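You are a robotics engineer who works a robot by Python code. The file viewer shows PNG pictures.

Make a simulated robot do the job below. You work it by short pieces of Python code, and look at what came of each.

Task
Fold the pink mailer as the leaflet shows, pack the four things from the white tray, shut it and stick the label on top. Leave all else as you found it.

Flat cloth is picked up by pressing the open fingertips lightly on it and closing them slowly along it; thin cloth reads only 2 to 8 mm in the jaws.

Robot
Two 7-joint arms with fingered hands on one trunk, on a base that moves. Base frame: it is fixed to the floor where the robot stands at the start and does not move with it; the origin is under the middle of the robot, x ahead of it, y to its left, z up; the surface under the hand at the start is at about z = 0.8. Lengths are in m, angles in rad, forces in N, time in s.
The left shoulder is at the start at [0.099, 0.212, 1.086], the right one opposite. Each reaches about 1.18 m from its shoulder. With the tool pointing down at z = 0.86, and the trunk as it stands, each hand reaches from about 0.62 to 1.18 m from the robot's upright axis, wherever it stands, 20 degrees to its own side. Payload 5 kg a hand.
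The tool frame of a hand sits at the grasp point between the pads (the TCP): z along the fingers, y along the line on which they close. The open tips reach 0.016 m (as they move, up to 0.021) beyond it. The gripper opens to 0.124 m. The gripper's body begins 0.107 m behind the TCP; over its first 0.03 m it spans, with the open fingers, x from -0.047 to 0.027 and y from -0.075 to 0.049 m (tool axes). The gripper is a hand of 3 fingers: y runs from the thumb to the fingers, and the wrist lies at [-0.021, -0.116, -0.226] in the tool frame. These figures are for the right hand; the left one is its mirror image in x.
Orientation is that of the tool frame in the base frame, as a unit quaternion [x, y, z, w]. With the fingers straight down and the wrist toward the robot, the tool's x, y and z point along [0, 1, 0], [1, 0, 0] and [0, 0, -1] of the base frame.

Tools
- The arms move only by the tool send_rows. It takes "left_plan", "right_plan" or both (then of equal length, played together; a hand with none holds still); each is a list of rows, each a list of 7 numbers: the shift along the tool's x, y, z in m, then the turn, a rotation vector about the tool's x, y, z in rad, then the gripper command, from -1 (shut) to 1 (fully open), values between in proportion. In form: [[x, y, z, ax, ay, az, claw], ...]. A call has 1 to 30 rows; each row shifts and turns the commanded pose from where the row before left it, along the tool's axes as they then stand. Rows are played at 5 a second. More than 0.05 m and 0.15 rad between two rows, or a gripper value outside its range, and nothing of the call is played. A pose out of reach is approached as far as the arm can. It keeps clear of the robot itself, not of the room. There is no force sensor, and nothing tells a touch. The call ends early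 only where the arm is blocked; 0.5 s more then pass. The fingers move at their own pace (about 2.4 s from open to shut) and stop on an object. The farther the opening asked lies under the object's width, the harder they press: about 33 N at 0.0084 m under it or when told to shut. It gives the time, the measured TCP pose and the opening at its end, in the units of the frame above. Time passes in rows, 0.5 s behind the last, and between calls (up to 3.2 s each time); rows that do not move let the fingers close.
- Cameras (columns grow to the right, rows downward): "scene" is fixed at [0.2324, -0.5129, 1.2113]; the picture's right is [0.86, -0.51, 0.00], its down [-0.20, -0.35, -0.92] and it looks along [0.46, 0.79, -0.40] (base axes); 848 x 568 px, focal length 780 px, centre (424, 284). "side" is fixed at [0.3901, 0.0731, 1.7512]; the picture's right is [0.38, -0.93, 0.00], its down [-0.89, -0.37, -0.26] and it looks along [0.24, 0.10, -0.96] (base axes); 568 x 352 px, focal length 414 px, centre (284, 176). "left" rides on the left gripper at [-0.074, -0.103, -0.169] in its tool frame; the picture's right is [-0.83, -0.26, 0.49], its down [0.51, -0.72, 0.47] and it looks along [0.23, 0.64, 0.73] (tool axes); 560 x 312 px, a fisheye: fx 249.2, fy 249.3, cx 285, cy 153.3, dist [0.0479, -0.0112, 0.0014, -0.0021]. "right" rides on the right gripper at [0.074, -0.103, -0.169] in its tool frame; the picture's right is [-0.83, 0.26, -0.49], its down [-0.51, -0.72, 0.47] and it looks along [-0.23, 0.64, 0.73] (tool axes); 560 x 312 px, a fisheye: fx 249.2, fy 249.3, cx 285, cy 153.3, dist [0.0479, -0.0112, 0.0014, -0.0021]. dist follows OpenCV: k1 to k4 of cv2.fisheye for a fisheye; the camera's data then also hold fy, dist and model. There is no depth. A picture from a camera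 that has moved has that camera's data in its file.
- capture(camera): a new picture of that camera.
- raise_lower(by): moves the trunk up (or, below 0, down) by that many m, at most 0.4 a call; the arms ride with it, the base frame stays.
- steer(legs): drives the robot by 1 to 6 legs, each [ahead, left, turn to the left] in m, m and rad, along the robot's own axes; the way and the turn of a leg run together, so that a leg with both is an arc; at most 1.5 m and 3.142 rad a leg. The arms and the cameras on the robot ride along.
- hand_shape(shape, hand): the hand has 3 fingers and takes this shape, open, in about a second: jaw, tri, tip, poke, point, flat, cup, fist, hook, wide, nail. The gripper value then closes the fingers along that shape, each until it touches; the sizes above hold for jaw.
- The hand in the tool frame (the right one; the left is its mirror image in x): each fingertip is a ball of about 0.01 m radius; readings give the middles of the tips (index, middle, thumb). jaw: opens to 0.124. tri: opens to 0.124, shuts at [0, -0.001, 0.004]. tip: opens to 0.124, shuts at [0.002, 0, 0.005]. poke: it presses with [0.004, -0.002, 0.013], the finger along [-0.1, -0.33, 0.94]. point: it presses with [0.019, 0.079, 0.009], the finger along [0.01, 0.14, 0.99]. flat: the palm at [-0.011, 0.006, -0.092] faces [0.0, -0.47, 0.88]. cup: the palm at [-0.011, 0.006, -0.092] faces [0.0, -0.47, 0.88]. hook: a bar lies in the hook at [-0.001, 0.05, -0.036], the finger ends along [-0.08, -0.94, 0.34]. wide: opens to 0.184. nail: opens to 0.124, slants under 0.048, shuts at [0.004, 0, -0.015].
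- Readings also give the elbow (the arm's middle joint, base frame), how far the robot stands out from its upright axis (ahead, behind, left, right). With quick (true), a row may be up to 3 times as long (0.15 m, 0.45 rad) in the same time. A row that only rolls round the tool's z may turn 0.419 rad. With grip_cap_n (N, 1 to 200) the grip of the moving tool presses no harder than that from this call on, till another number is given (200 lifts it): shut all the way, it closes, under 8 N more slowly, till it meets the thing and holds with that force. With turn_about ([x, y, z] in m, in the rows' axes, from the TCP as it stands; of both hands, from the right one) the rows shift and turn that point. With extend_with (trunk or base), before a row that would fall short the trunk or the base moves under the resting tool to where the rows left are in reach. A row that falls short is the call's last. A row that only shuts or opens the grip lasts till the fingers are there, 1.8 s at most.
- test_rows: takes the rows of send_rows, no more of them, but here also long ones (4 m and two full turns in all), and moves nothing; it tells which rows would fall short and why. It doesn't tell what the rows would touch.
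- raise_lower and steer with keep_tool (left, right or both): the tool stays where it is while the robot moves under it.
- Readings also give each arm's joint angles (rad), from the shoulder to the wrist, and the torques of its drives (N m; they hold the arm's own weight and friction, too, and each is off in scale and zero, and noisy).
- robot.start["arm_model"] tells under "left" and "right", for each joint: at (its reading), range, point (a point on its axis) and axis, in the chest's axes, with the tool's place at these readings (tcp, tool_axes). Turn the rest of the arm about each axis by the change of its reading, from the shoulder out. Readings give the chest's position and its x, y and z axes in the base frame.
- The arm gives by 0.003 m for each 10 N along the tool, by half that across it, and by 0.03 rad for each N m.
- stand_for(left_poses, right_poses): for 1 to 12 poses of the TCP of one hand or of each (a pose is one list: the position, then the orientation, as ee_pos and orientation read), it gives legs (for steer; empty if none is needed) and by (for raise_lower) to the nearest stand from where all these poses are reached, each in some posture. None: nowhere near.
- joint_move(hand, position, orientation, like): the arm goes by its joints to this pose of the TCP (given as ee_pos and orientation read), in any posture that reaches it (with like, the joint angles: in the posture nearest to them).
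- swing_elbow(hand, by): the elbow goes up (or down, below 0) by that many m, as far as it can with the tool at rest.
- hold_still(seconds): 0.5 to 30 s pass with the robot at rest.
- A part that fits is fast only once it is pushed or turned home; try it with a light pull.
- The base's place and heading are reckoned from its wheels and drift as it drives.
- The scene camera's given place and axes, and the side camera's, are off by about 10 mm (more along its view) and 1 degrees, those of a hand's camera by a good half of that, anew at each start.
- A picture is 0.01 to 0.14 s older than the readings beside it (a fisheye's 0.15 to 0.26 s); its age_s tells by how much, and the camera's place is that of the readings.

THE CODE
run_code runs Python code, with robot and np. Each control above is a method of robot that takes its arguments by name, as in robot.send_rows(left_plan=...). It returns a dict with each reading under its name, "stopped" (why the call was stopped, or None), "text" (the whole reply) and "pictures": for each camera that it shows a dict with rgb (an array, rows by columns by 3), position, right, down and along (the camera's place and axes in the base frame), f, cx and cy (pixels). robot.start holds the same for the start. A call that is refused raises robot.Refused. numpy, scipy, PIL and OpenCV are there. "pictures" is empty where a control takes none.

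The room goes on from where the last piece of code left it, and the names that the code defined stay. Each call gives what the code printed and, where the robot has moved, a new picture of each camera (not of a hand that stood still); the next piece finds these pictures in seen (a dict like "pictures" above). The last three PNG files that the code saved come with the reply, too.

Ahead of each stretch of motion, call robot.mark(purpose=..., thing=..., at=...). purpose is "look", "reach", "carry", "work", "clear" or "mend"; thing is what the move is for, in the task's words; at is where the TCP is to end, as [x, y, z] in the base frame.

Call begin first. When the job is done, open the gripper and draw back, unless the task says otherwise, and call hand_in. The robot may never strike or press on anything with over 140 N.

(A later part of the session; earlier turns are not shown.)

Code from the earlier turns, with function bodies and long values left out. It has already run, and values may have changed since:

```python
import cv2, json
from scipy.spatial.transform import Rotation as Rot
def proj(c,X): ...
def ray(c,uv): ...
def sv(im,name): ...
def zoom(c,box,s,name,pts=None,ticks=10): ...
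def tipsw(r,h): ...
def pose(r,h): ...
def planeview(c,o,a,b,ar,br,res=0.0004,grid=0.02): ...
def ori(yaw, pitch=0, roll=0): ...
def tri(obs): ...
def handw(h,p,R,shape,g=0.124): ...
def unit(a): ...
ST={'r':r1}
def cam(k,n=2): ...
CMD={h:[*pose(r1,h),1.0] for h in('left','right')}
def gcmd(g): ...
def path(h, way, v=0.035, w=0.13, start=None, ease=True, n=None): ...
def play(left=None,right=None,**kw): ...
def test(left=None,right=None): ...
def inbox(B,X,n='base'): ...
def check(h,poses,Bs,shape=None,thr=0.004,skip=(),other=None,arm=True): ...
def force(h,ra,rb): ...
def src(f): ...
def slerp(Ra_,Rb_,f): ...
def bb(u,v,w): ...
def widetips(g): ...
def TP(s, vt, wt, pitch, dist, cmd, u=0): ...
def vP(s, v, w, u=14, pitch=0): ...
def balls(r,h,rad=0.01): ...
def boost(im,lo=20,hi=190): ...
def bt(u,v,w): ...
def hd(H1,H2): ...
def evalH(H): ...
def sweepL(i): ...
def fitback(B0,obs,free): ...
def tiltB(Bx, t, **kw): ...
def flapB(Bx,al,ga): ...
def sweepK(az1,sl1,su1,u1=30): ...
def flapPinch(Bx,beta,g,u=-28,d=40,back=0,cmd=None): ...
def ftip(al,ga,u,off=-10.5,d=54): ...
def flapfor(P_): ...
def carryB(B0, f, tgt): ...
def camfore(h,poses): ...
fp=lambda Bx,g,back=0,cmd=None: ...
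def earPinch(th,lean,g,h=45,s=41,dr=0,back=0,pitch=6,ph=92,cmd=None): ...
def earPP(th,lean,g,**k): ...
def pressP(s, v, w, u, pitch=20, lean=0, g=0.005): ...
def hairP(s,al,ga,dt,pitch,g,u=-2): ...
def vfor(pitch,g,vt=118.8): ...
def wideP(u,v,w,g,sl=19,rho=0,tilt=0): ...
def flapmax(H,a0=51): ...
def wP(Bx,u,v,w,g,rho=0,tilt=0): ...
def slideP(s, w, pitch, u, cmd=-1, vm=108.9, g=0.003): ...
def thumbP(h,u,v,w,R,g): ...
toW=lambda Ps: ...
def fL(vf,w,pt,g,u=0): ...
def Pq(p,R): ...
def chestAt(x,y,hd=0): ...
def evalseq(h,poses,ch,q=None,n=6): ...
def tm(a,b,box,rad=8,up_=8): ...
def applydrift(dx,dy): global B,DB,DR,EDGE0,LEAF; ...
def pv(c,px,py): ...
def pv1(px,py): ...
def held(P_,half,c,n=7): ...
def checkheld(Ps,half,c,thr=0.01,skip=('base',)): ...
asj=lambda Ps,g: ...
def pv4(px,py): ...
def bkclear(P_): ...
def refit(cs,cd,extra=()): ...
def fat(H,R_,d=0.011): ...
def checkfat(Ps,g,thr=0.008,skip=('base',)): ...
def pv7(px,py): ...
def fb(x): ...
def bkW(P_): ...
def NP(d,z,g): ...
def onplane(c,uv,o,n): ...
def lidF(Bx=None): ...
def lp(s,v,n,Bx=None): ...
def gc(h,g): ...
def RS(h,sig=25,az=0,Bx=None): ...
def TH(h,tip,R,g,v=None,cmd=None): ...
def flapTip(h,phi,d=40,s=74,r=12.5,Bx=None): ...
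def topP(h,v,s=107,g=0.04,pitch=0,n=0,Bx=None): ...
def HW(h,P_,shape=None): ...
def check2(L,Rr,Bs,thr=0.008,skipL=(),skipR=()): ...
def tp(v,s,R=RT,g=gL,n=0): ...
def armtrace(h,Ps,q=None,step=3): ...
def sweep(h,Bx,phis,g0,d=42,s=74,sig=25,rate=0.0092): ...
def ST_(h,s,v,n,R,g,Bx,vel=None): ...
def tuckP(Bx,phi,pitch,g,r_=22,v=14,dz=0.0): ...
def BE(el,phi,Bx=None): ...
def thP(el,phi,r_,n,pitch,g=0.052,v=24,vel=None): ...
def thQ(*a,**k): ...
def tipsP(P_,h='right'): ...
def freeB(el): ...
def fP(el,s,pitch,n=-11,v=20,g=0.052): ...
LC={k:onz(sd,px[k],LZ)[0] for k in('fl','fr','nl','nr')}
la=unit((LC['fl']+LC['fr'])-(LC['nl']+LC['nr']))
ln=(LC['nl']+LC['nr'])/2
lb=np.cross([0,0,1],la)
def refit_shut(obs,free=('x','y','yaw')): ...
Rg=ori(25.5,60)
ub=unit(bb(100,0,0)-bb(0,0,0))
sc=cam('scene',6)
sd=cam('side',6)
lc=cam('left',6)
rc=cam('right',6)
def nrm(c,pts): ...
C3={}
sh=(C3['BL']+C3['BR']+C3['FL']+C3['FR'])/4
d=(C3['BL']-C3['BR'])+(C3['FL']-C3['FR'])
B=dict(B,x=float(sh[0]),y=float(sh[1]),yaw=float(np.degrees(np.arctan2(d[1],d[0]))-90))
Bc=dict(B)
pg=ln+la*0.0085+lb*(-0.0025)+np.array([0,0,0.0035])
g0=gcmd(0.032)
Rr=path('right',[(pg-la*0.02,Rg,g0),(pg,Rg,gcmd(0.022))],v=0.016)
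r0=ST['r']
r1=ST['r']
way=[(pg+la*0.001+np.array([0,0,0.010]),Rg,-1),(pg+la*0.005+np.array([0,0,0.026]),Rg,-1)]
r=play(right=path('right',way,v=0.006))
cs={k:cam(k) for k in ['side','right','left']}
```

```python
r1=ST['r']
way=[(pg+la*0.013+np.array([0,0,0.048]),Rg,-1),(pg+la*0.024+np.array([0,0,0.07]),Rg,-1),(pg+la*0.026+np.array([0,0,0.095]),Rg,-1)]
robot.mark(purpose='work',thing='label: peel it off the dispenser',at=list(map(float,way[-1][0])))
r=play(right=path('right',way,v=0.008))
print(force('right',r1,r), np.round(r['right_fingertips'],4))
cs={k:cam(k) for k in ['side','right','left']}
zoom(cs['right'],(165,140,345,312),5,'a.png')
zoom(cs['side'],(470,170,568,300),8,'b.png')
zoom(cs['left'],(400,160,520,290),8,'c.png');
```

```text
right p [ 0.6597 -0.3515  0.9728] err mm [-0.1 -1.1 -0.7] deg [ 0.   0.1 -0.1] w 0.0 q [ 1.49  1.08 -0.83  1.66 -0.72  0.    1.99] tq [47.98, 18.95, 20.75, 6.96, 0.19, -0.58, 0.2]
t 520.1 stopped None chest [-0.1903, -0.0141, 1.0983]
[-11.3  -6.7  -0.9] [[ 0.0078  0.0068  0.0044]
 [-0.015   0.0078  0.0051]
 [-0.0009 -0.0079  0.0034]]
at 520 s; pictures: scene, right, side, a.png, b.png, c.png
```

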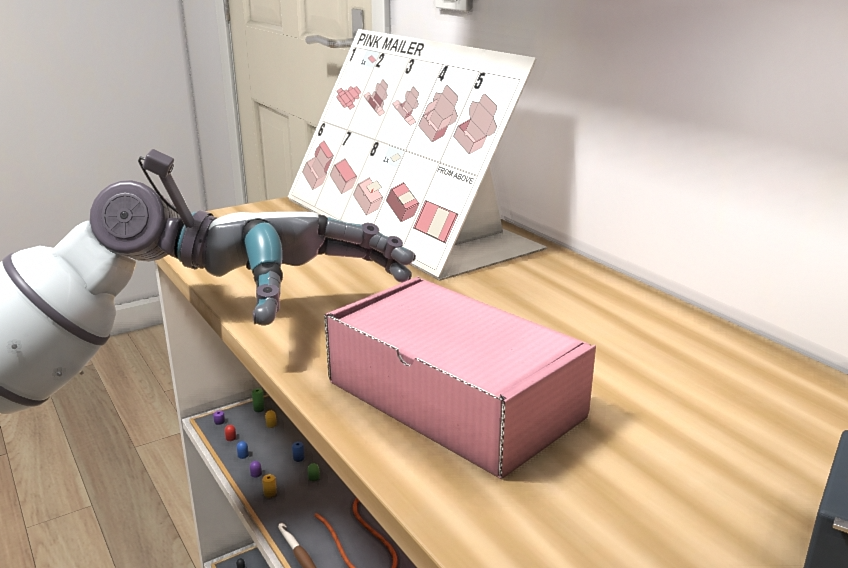

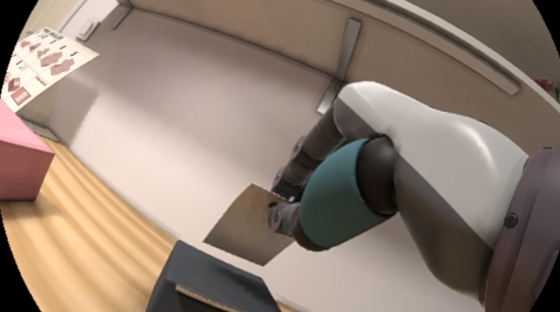

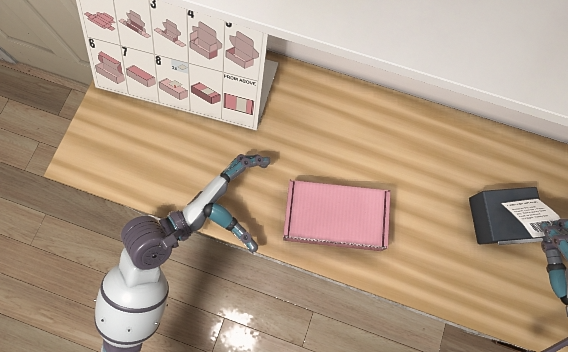

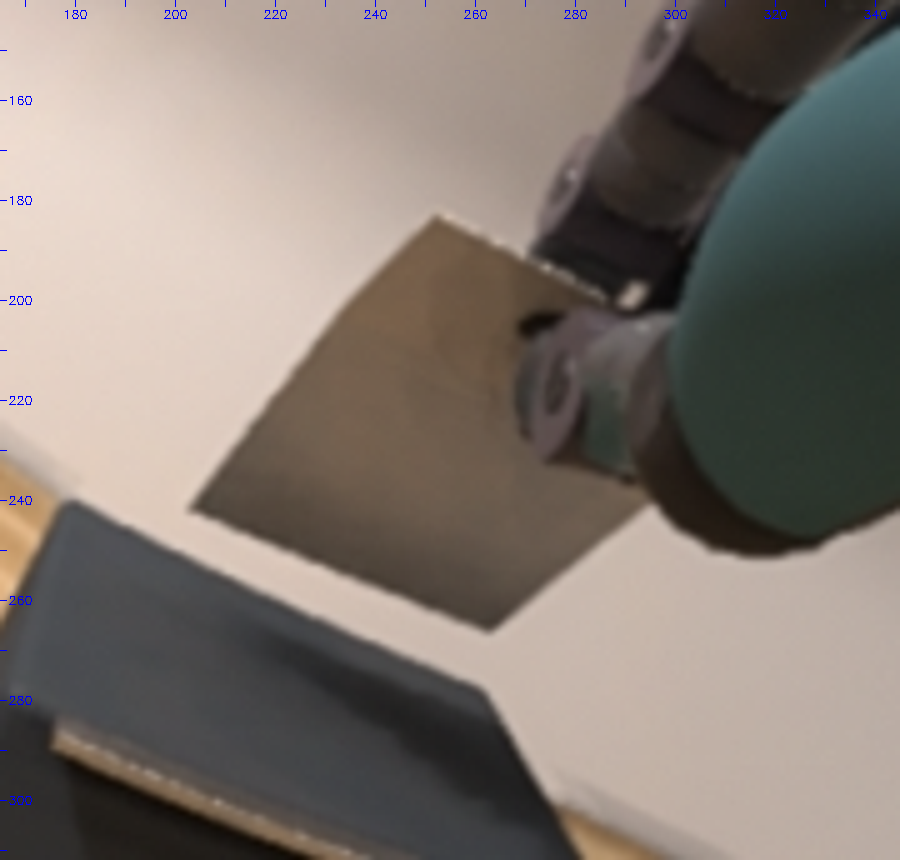

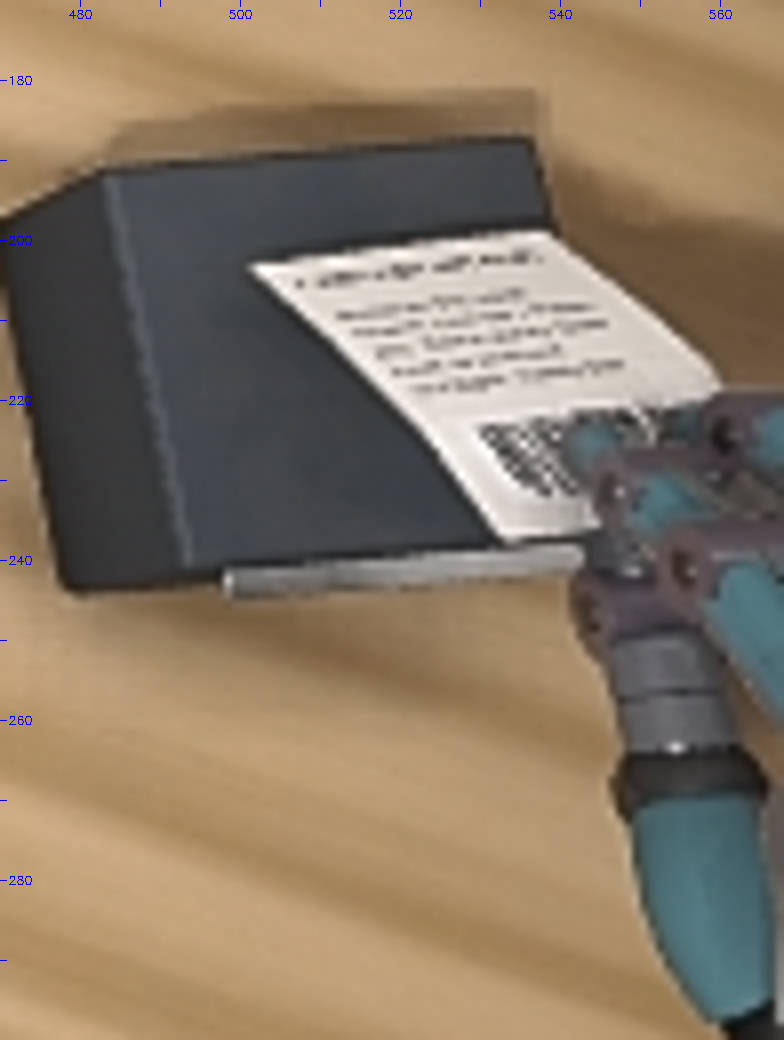

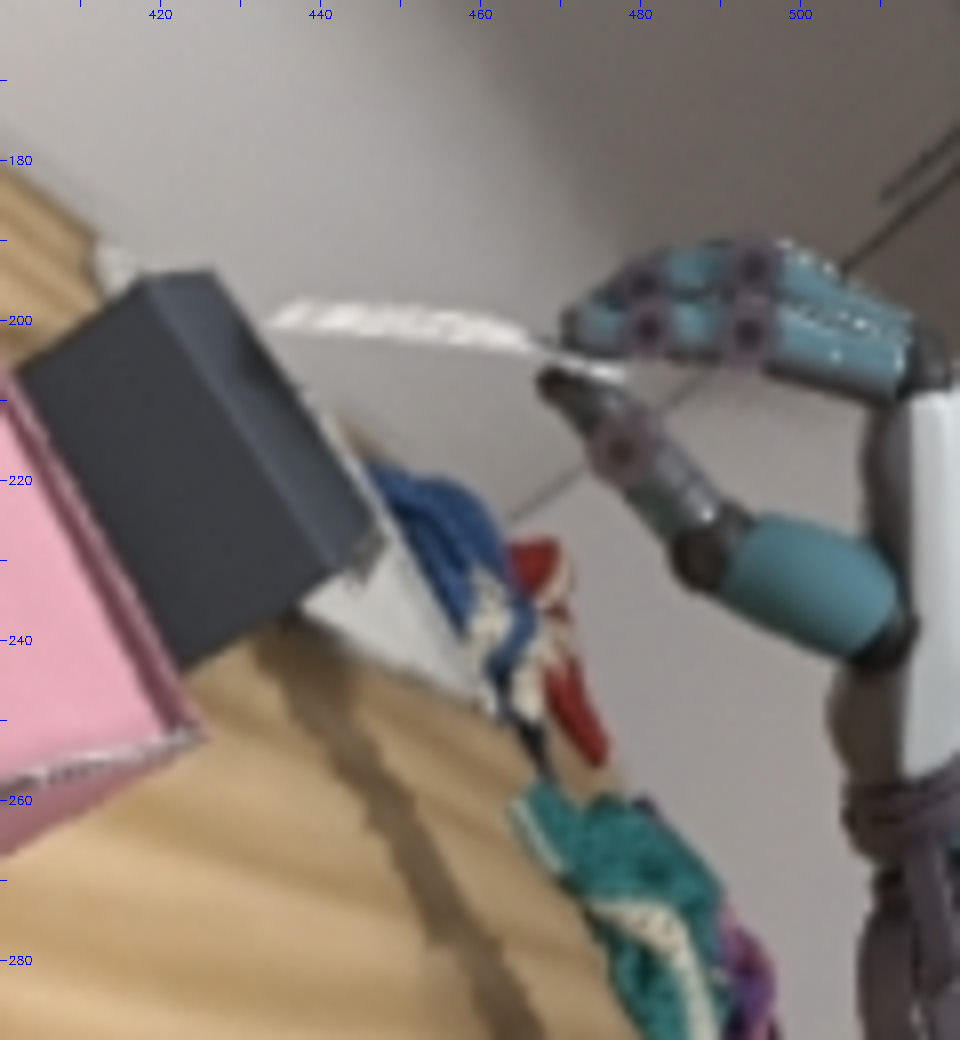

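```python
r=ST['r']; p,R=pose(r,'right')
obs={'nl':[(cs['right'],(252,183)),(cs['side'],(533,238))],'fl':[(cs['right'],(202.7,241.8)),(cs['side'],(501,202.8))],'fr':[(cs['right'],(262.7,266.5)),(cs['side'],(538.3,198.5))],'kl':[(cs['right'],(233,202)),(cs['side'],(522.5,224))]}
LT={}
for k,o in obs.items():
    X,e=tri(o); LT[k]=R.T@(X-p); print(k,np.round(X,4),e,'tool',np.round(LT[k]*1000,1),'rel',np.round(np.array([(X-p)@la,(X-p)@lb,(X-p)[2]])*1000,1))
print(np.linalg.norm(LT['fl']-LT['fr']),np.linalg.norm(LT['fl']-LT['nl']))
for pt in(62,70,76,82):
    Rl=ori(B['yaw'],pt); pl0=bb(-42,-19,75+ (50 if pt<72 else 38))
    way=[(np.array([0.60,-0.25,0.985]),ori(22,62),-1),(pl0+np.array([0,-0.03,0.04]),ori(B['yaw'],(pt+62)/2),-1),(pl0+[0,0,0.02],Rl,-1),(pl0,Rl,-1),(pl0-ub*0.04,Rl,-1)]
    Rr=path('right',way,v=0.03); print(pt,np.round((Rl@LT['fl'])*1000,1)); test(right=Rr); armtrace('right',Rr,step=50); print(min(camfore('right',Rr)))
    Hw=handw('right',pl0,Rl,'jaw',0.0); print({k:(np.round(v[np.argmin(v[:,2]-v[:,3]),:2],3).tolist(),round(float((v[:,2]-v[:,3]).min()),3)) for k,v in Hw.items() if k in('wrist','cam','thumb')})
```

```text
nl [ 0.6354 -0.3209  0.9764] [1.5, 0.7] tool [38.1 -1.4 -9.4] rel [-8.8 38.1  3.6]
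fl [ 0.7097 -0.2835  0.8955] [1.3, 0.8] tool [ 39.8 -29.6 103.1] rel [ 74.4  39.8 -77.3]
fr [ 0.7456 -0.351   0.8988] [0.4, 0.3] tool [-36.5 -24.9 104.4] rel [ 77.7 -36.6 -74. ]
kl [ 0.6615 -0.3071  0.9546] [1.2, 0.7] tool [39.3 -5.4 27. ] rel [ 20.7  39.3 -18.2]
0.07651878602941894 0.11599365932153562
62 [ 63.6  59.1 -74.5]
every row is in reach
right fingertips at the last pose, as now bent (base frame): [[0.497, -0.006, 0.928], [0.503, -0.028, 0.931], [0.491, -0.015, 0.917]]
0 elbow [ 0.026 -0.639  0.951] wrist [ 0.431 -0.463  0.986] dcam 0.233 [ 1.52  1.09 -0.88  1.71 -0.7  -0.06  1.99]
15 elbow [ 0.137 -0.529  0.885] wrist [ 0.254 -0.104  0.929] dcam 0.316 [ 1.61  0.75 -1.3   2.22 -0.54 -1.09  1.5 ]
112
{'thumb': ([0.508, -0.01], 0.904), 'wrist': ([0.262, -0.101], 0.872), 'cam': ([0.306, 0.014], 0.887)}
70 [ 72.8  61.7 -63. ]
every row is in reach
right fingertips at the last pose, as now bent (base frame): [[0.496, -0.006, 0.929], [0.502, -0.028, 0.932], [0.492, -0.015, 0.917]]
0 elbow [ 0.026 -0.639  0.951] wrist [ 0.431 -0.463  0.986] dcam 0.233 [ 1.52  1.09 -0.88  1.71 -0.7  -0.06  1.99]
15 elbow [ 0.121 -0.523  0.854] wrist [ 0.256 -0.103  0.894] dcam 0.344 [ 1.51  0.73 -1.27  2.19 -0.78 -1.04  1.59]
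112
{'thumb': ([0.509, -0.01], 0.901), 'wrist': ([0.265, -0.1], 0.833), 'cam': ([0.31, 0.015], 0.858)}
76 [ 78.7  63.3 -53.6]
every row is in reach
right fingertips at the last pose, as now bent (base frame): [[0.496, -0.006, 0.918], [0.501, -0.028, 0.921], [0.493, -0.015, 0.905]]
0 elbow [ 0.026 -0.639  0.951] wrist [ 0.431 -0.463  0.986] dcam 0.233 [ 1.52  1.09 -0.88  1.71 -0.7  -0.06  1.99]
15 elbow [ 0.106 -0.516  0.828] wrist [ 0.26  -0.102  0.856] dcam 0.367 [ 1.43  0.72 -1.24  2.13 -1.   -1.01  1.7 ]
112
{'thumb': ([0.47, -0.021], 0.884), 'wrist': ([0.27, -0.098], 0.792), 'cam': ([0.316, 0.017], 0.825)}
82 [ 83.6  64.7 -43.6]
every row is in reach
right fingertips at the last pose, as now bent (base frame): [[0.496, -0.006, 0.919], [0.501, -0.028, 0.921], [0.494, -0.015, 0.905]]
0 elbow [ 0.026 -0.639  0.951] wrist [ 0.431 -0.463  0.986] dcam 0.233 [ 1.52  1.09 -0.88  1.71 -0.7  -0.06  1.99]
15 elbow [ 0.099 -0.509  0.813] wrist [ 0.267 -0.1    0.831] dcam 0.379 [ 1.39  0.7  -1.23  2.08 -1.18 -1.01  1.8 ]
112
{'thumb': ([0.471, -0.021], 0.877), 'wrist': ([0.279, -0.096], 0.763), 'cam': ([0.323, 0.019], 0.804)}
at 520 s; pictures: scene, side
```

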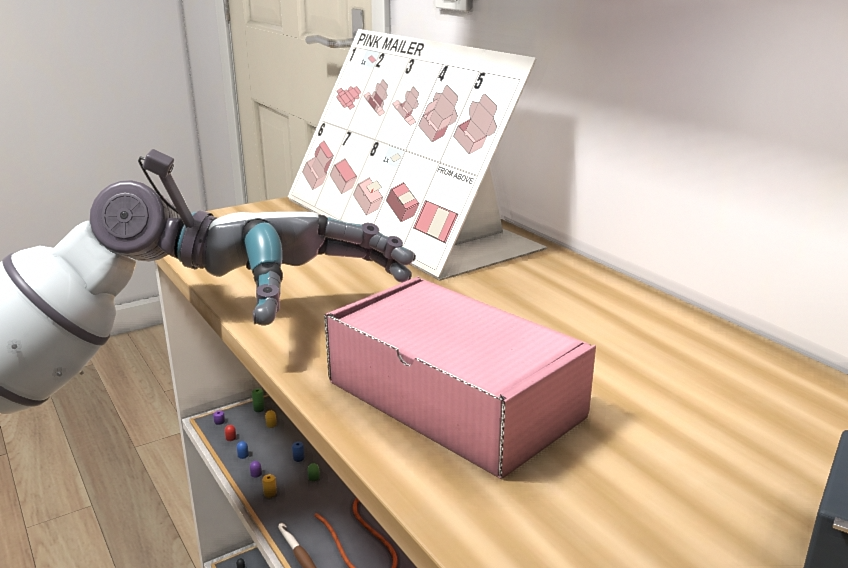

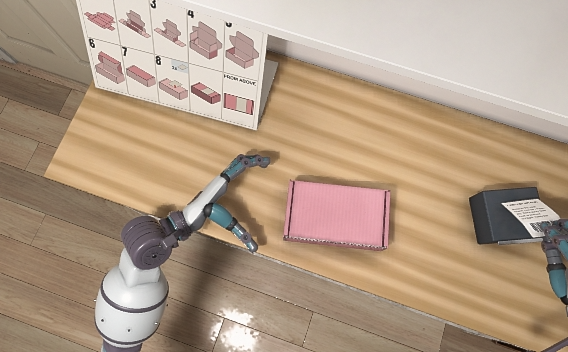

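```python
vb=unit(bb(0,100,0)-bb(0,0,0)); ub=unit(bb(100,0,0)-bb(0,0,0))
UT,VT,WL=58.0,-19.4,75.0
Rl=ori(B['yaw'],72); fe=np.array([0.0016,-0.030,0.103])
ph=bb(UT,VT,WL+14)-Rl@fe; print(inbox(B,ph))
way=[(np.array([0.635,-0.29,0.985]),ori(23.5,63),-1),(ph+np.array([0.02,-0.09,0.018]),ori(B['yaw']+2,69),-1),(ph,Rl,-1)]
Rr=path('right',way,v=0.025)
pL,RL=CMD['left'][:2]; RLp=ori(-52,20)
wl=[(pL+np.array([0,0,0.05]),slerp(RL,RLp,0.25),-1),(bb(25,120,150),slerp(RL,RLp,0.8),-1),(bb(40,85,135),RLp,-1)]
L=[(a,b,-1.0) for a,b,c in path('left',wl,v=0.02,n=len(Rr))]
print(len(Rr),len(L))
g_=[max(0.168-0.01*i,0) for i in range(len(L))]
check('left',[(a,b,gcmd(min(g,0.124))) for (a,b,c),g in zip(L,g_)],Bc,shape='jaw',thr=0.02,other=[HW('right',P_) for P_ in Rr])
for i,((a,b,c),g) in enumerate(zip(L,g_)):
    if i%3==0: print(i,np.round(inbox(B,a+widetips(g)@b.T if False else a+np.array([[0,g/2+0.01,-0.01],[0,-g/2-0.01,-0.01]])@b.T)).tolist(),np.round(inbox(B,Rr[i][0]+Rr[i][1]@fe)))
test(left=L,right=Rr); print(min(camfore('left',L)))
```

```text
[-30.6883 -21.     149.3604]
16 16
left 16 {}
   q range [ 0.94  0.37 -0.38  1.7   1.07 -1.33 -0.3 ] [ 1.49  0.56  0.09  1.92  1.26 -1.09  0.8 ]
0 [[99.0, 161.0, 74.0], [-89.0, 170.0, 68.0]] [  61. -360.   98.]
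3 [[81.0, 147.0, 128.0], [-69.0, 183.0, 97.0]] [  58. -290.  110.]
6 [[67.0, 125.0, 151.0], [-42.0, 178.0, 110.0]] [  55. -218.  107.]
9 [[54.0, 108.0, 165.0], [-15.0, 166.0, 127.0]] [  52. -148.  104.]
12 [[45.0, 92.0, 169.0], [10.0, 144.0, 143.0]] [ 53. -77.  98.]
15 [[46.0, 72.0, 151.0], [32.0, 105.0, 138.0]] [ 58. -19.  89.]
every row is in reach
left fingertips at the last pose, as now bent (base frame): [[0.626, 0.047, 0.979], [0.644, 0.061, 0.977], [0.523, 0.191, 0.913]]
right fingertips at the last pose, as now bent (base frame): [[0.546, 0.006, 0.954], [0.552, -0.016, 0.956], [0.542, -0.003, 0.942]]
104
at 520 s; pictures: scene, side
```

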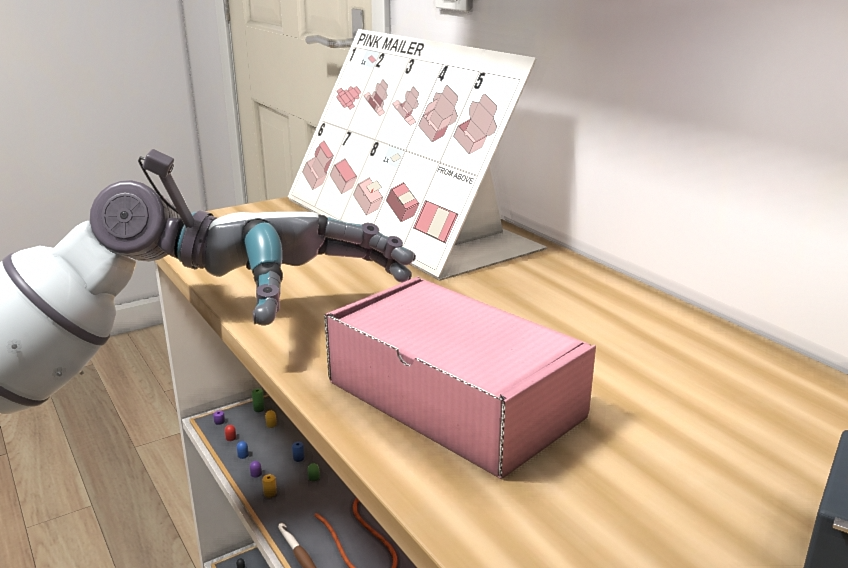

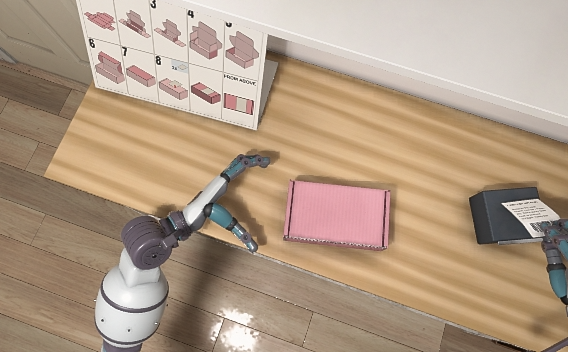

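```python
robot.mark(purpose='carry',thing='label',at=list(map(float,ph)))
r=play(left=L,right=Rr)
print(np.round(r['left_fingertips'],4),np.round(r['right_fingertips'],4))
cs={k:cam(k,4) for k in ['scene','side','right','left']}
tgt=np.array([bb(a,VT+b,WL) for a,b in[(UT,38.3),(UT,-38.3),(UT-114,-38.3),(UT-114,38.3)]])
zoom(cs['scene'],(340,220,620,430),3.8,'a.png',pts=proj(cs['scene'],tgt))
zoom(cs['side'],(275,160,400,270),8,'b.png',pts=proj(cs['side'],tgt))
im=np.concatenate([zoom(cs['right'],(130,140,350,312),3.4,None,pts=proj(cs['right'],tgt)),zoom(cs['left'],(240,140,460,312),3.4,None,pts=proj(cs['left'],tgt))],1); sv(im,'c.png')
```

```text
left p [0.5809 0.1191 0.9341] err mm [-0.9  0.8 -1.7] deg [-0.   0.1 -0.2] w 0.068 q [ 1.48  0.54 -0.37  1.7   1.22 -1.34 -0.3 ] tq [36.64, 8.92, 15.61, 9.08, 0.46, 1.9, 0.0]
right p [ 0.5409 -0.0042  0.9503] err mm [-1.4 -1.3  0.1] deg [-0.   0.2  0.2] w 0.0 q [ 1.57  0.68 -1.24  2.08 -0.77 -0.99  1.61] tq [49.9, 4.97, 18.61, 10.39, -0.85, 0.11, 0.18]
t 523.7 stopped None chest [-0.1904, -0.0142, 1.0982]
[[-0.0075  0.0379  0.005 ]
 [ 0.0158  0.0414  0.0051]
 [-0.0008 -0.0485  0.0042]] [[ 0.0078  0.0068  0.0044]
 [-0.0165  0.0074  0.004 ]
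 [-0.0001 -0.0091  0.003 ]]
at 526 s; pictures: scene, right, left, side, a.png, b.png, c.png
```

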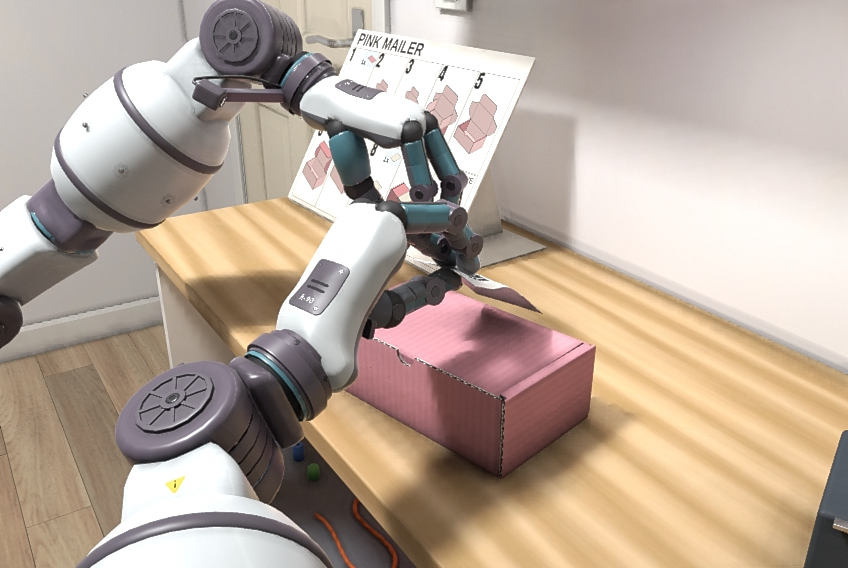

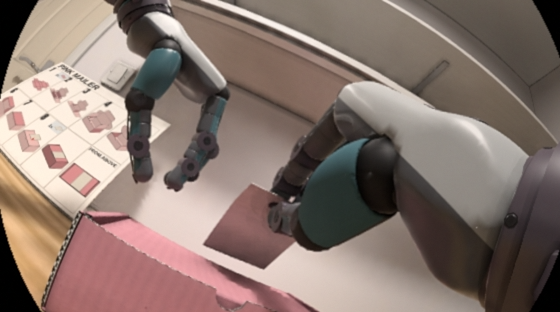

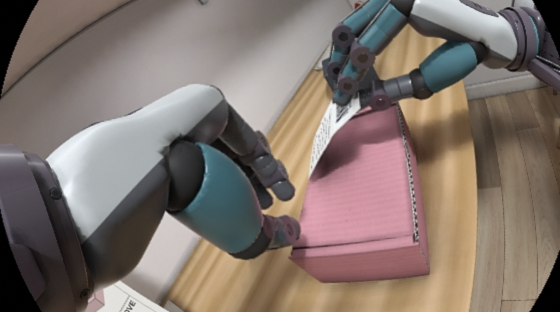

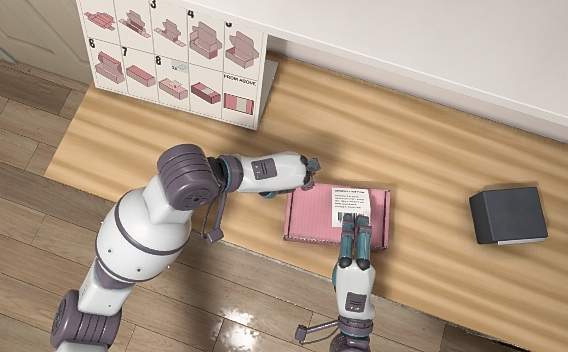

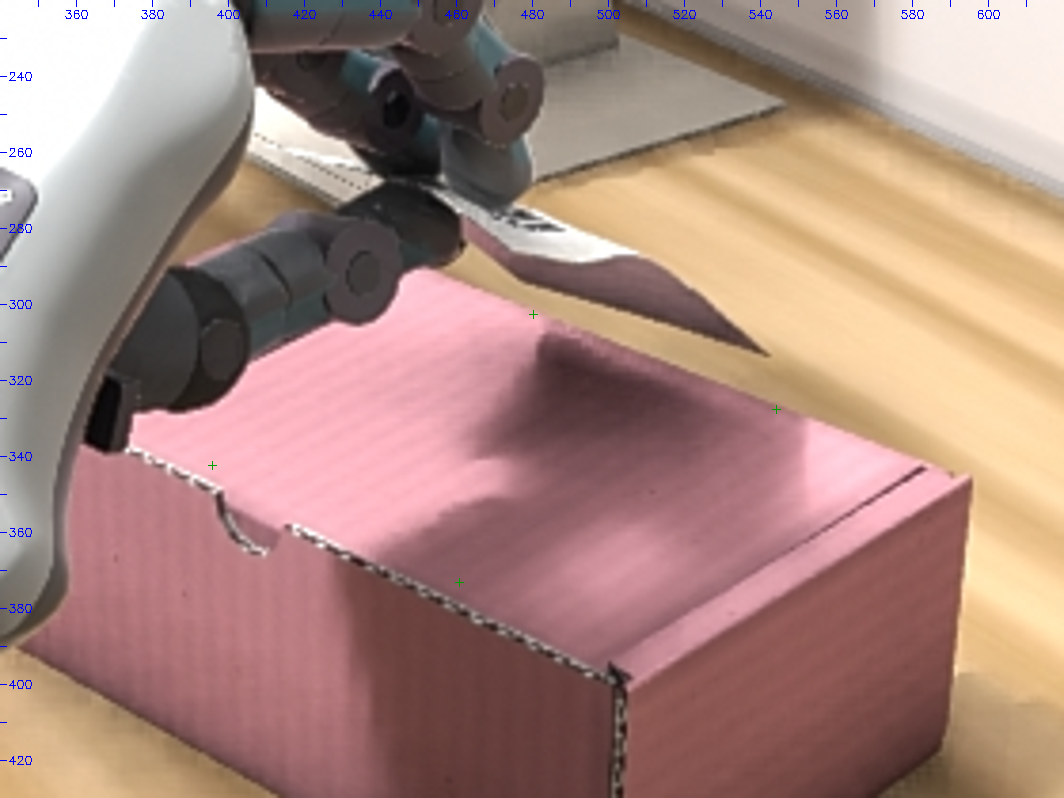

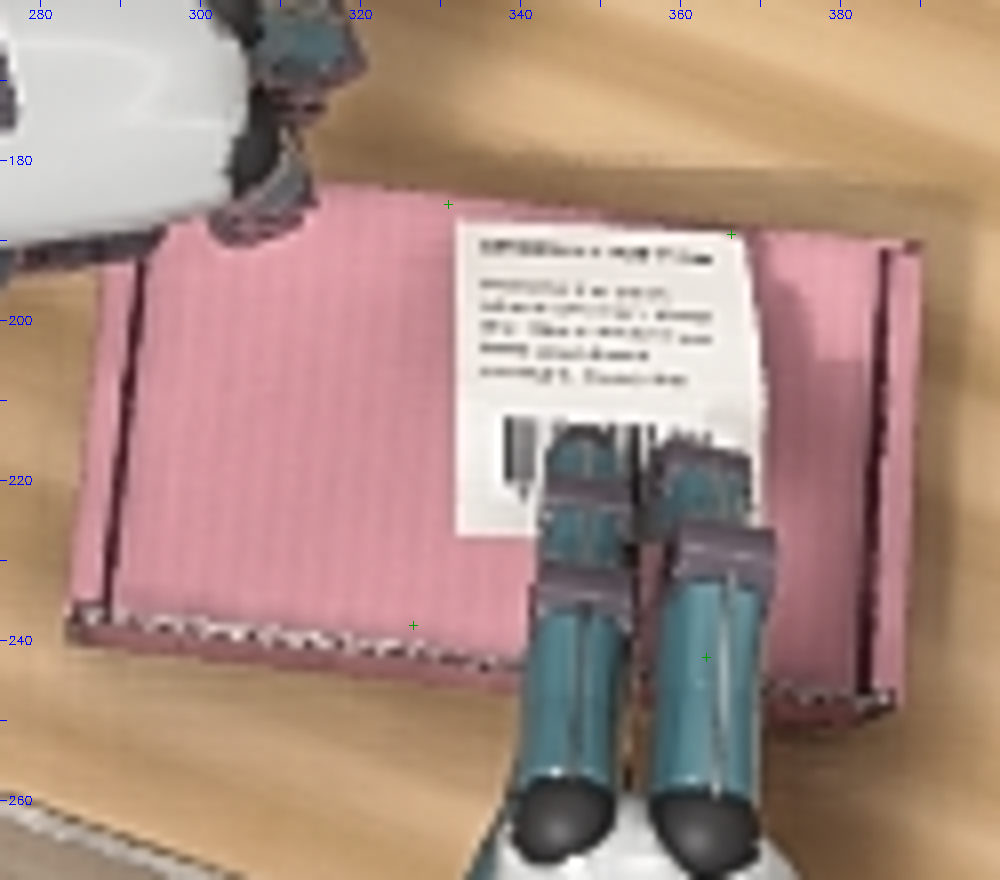

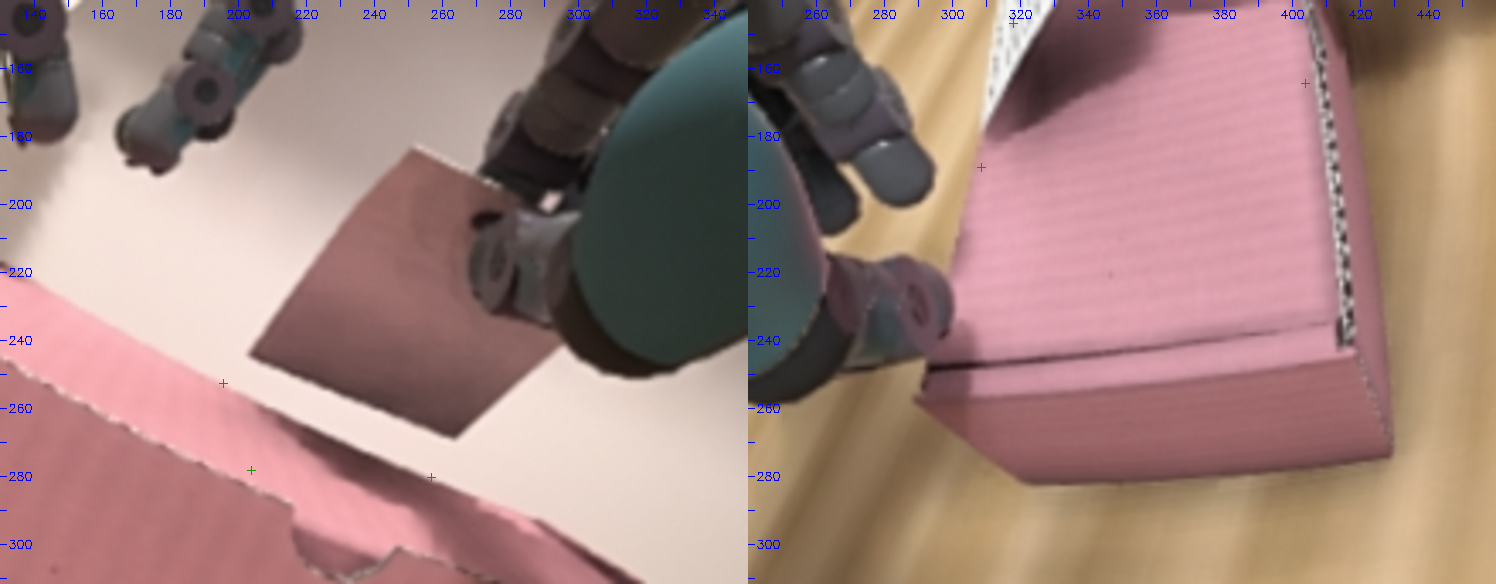

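```python
obs={'fl':[(cs['right'],(203,244.3)),(cs['side'],(332,187.7)),(cs['left'],(309.5,179.5))],
'fl2':[(cs['right'],(203,244.3)),(cs['side'],(332,187.7))],
'fl3':[(cs['scene'],(477,292.5)),(cs['side'],(332,187.7))],
'fr':[(cs['right'],(264,269)),(cs['side'],(368,189)),(cs['scene'],(542.5,313.5))],
'fr2':[(cs['side'],(368,189)),(cs['scene'],(542.5,313.5))],
'nl':[(cs['right'],(251.8,183.3)),(cs['side'],(332.2,226.7))]}
p,R=pose(ST['r'],'right')
for k,o in obs.items():
    X,e=tri(o); print(k,np.round(inbox(B,X),1),e,'tool',np.round(R.T@(X-p)*1000,1))
print(inbox(B,p))
zoom(cs['scene'],(400,245,560,335),7,'a.png')
zoom(cs['left'],(295,70,425,200),8,'b.png')
planeview(cs['side'],bb(0,0,87),vb*-1,ub*-1,(-0.12,0.12),(-0.08,0.08),0.00025) if False else None
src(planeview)
```

```text
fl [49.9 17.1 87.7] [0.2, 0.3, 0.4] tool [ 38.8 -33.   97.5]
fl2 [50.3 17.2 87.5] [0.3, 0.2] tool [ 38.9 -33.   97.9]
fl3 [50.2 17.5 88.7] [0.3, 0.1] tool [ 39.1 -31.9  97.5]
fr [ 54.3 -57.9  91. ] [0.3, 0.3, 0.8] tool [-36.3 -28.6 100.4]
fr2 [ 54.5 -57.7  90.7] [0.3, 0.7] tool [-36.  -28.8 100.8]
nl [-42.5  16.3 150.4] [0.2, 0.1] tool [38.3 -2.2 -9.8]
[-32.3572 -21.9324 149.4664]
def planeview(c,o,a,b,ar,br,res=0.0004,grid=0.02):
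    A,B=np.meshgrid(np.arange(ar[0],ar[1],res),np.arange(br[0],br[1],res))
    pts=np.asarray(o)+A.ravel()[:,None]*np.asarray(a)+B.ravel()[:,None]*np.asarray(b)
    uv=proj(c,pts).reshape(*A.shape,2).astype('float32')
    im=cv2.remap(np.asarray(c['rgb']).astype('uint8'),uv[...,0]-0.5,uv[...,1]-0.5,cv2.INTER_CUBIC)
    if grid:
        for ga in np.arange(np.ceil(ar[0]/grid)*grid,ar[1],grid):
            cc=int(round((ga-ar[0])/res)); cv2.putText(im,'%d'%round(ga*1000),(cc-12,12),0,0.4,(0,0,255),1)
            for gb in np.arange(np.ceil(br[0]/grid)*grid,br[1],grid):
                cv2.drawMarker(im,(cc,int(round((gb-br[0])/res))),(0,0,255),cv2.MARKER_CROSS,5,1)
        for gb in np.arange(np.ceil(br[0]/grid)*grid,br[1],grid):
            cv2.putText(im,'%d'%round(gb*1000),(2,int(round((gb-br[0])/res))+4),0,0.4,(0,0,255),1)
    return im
at 526 s; pictures: a.png, b.png
```

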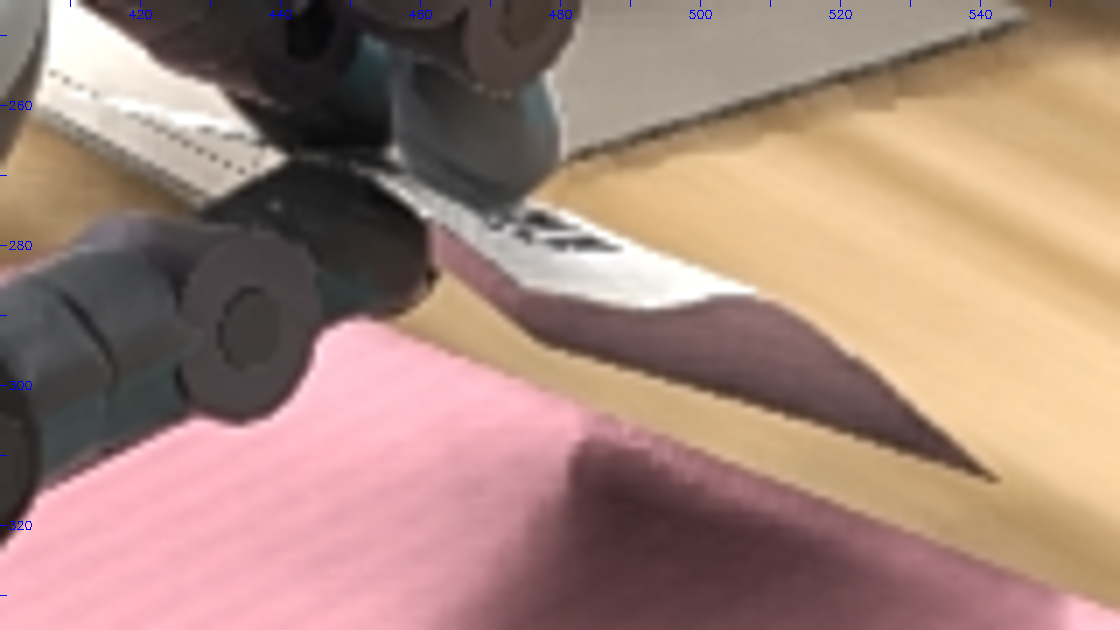

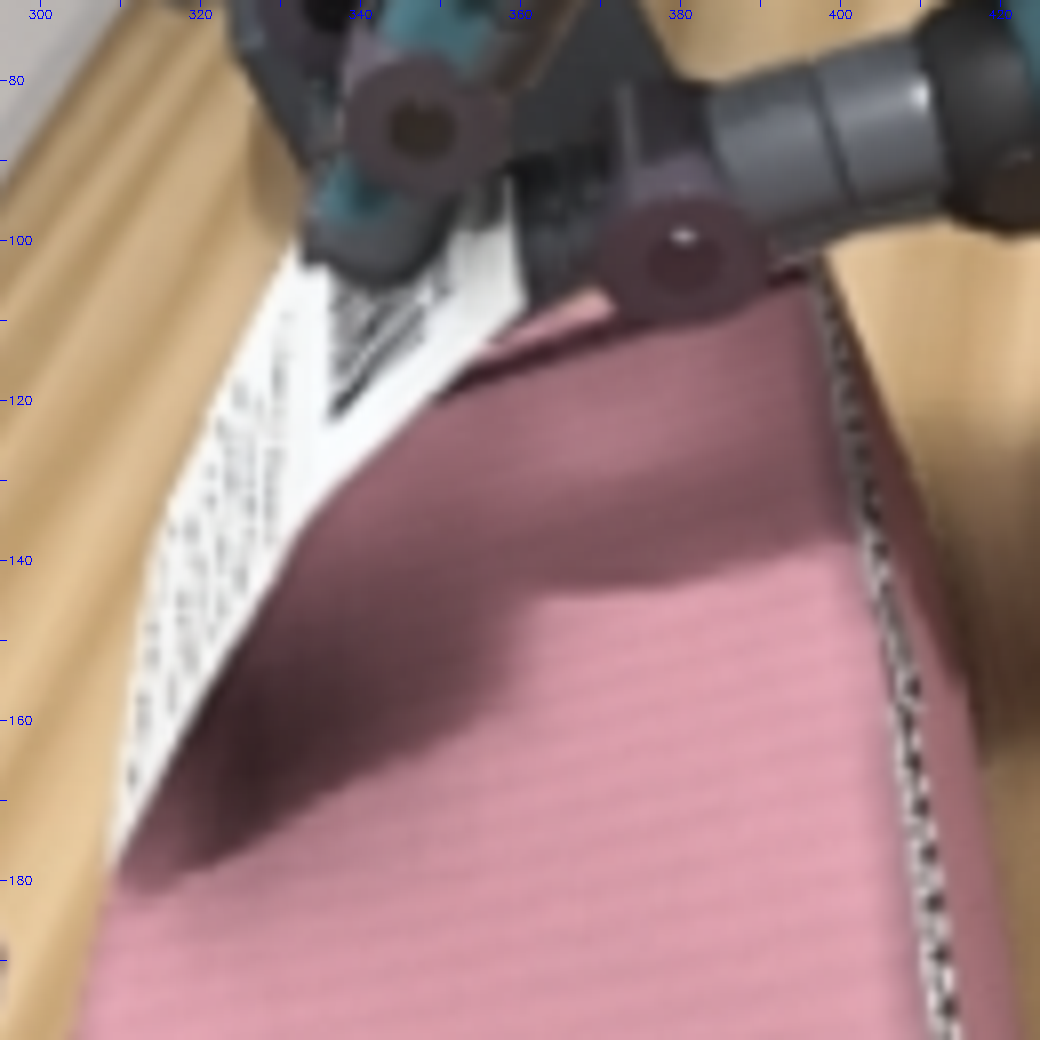

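```python
UT=58.3
p,R=pose(ST['r'],'right'); offR=CMD['right'][0]-p; print(offR)
e=unit(R@np.array([75.5,-4.4,-2.0])); ax_=np.cross(e,vb); Rc=Rot.from_rotvec(unit(ax_)*np.arcsin(np.linalg.norm(ax_))).as_matrix()
Rl2=Rc@R; Rl2c=Rc@CMD['right'][1]; print(np.degrees(np.linalg.norm(ax_)))
fe=np.array([0.0014,-0.0308,0.099]); dfe=Rl2@fe; print(np.round([dfe@ub,dfe@vb,dfe[2]],4))
offR=np.array([0.001,0.0005,0.0])
def layP(h,D,g=-1): return (bb(UT-D,VT-1.0,WL+h)+offR,Rl2c,g)
h0=-dfe[2]*1000; D0=dfe@ub*1000
lat=dfe@vb*1000; print(h0,D0,lat)
way=[(bb(UT,VT,WL+6)-dfe+offR,Rl2c,-1),(bb(UT,VT,WL)-dfe+offR,Rl2c,-1)]+[layP(h,np.sqrt(104.2**2-h*h)) for h in(53,46,39,33)]
print([np.round(inbox(B,w_[0]),1).tolist() for w_ in way])
Rr=path('right',way,v=0.006,w=0.03); print(len(Rr))
check('right',Rr[-1:],Bc,thr=0.015)
T_=Rl2.T@np.array([0,0,1.0]); print(T_)
```

```text
[ 0.0014  0.0013 -0.0001]
3.759119905478953
[ 0.0845  0.0006 -0.0601]
60.08497592702477 84.50484782496169 0.5712809544545396
[[-25.1, -19.8, 141.1], [-25.1, -19.8, 135.1], [-30.3, -20.2, 128.0], [-34.1, -20.2, 121.0], [-37.2, -20.2, 114.0], [-39.4, -20.2, 108.0]]
10
right 1 {'thumb/front': (7.9, 0), 'thumb/lid': (8.1, 0), 'thumb/tuck': (8.1, 0)}
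   q range [ 1.49  0.65 -1.25  2.05 -0.87 -1.05  1.67] [ 1.49  0.65 -1.25  2.05 -0.87 -1.05  1.67]
[ 0.047   0.9488 -0.3124]
at 526 s; pictures: none, as the robot has not moved
```

```python
robot.mark(purpose='carry',thing='label',at=list(map(float,way[-1][0])))
r=play(right=Rr)
print(inbox(B,pose(r,'right')[0]),r['left_grip_width'],np.round(r['left_fingertips'],4))
cs={k:cam(k,4) for k in ['scene','side','right','left']}
tgt=np.array([bb(a,VT+b,WL) for a,b in[(UT,38.3),(UT,-38.3),(UT-114.3,-38.3),(UT-114.3,38.3)]])
zoom(cs['scene'],(380,260,600,410),4.8,'a.png',pts=proj(cs['scene'],tgt))
zoom(cs['side'],(305,170,400,260),10,'b.png',pts=proj(cs['side'],tgt))
im=np.concatenate([zoom(cs['right'],(150,140,330,290),4.2,None,pts=proj(cs['right'],tgt)),zoom(cs['left'],(270,90,450,240),4.2,None,pts=proj(cs['left'],tgt))],1); sv(im,'c.png')
```

```text
right p [ 0.5333 -0.0046  0.9078] err mm [-0.3 -0.2 -1. ] deg [-0.   0.2 -0.1] w 0.0 q [ 1.49  0.65 -1.26  2.06 -0.87 -1.06  1.67] tq [46.94, 4.46, 17.79, 10.27, -1.0, 0.09, 0.06]
t 528.1 stopped None chest [-0.1883, -0.0135, 1.0994]
[-39.7848 -20.2737 106.9664] 0.0001 [[-0.0096  0.0057  0.005 ]
 [ 0.0159  0.0036  0.0046]
 [ 0.0004 -0.0078  0.0027]]
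at 528 s; pictures: scene, right, left, side, a.png, b.png, c.png
```

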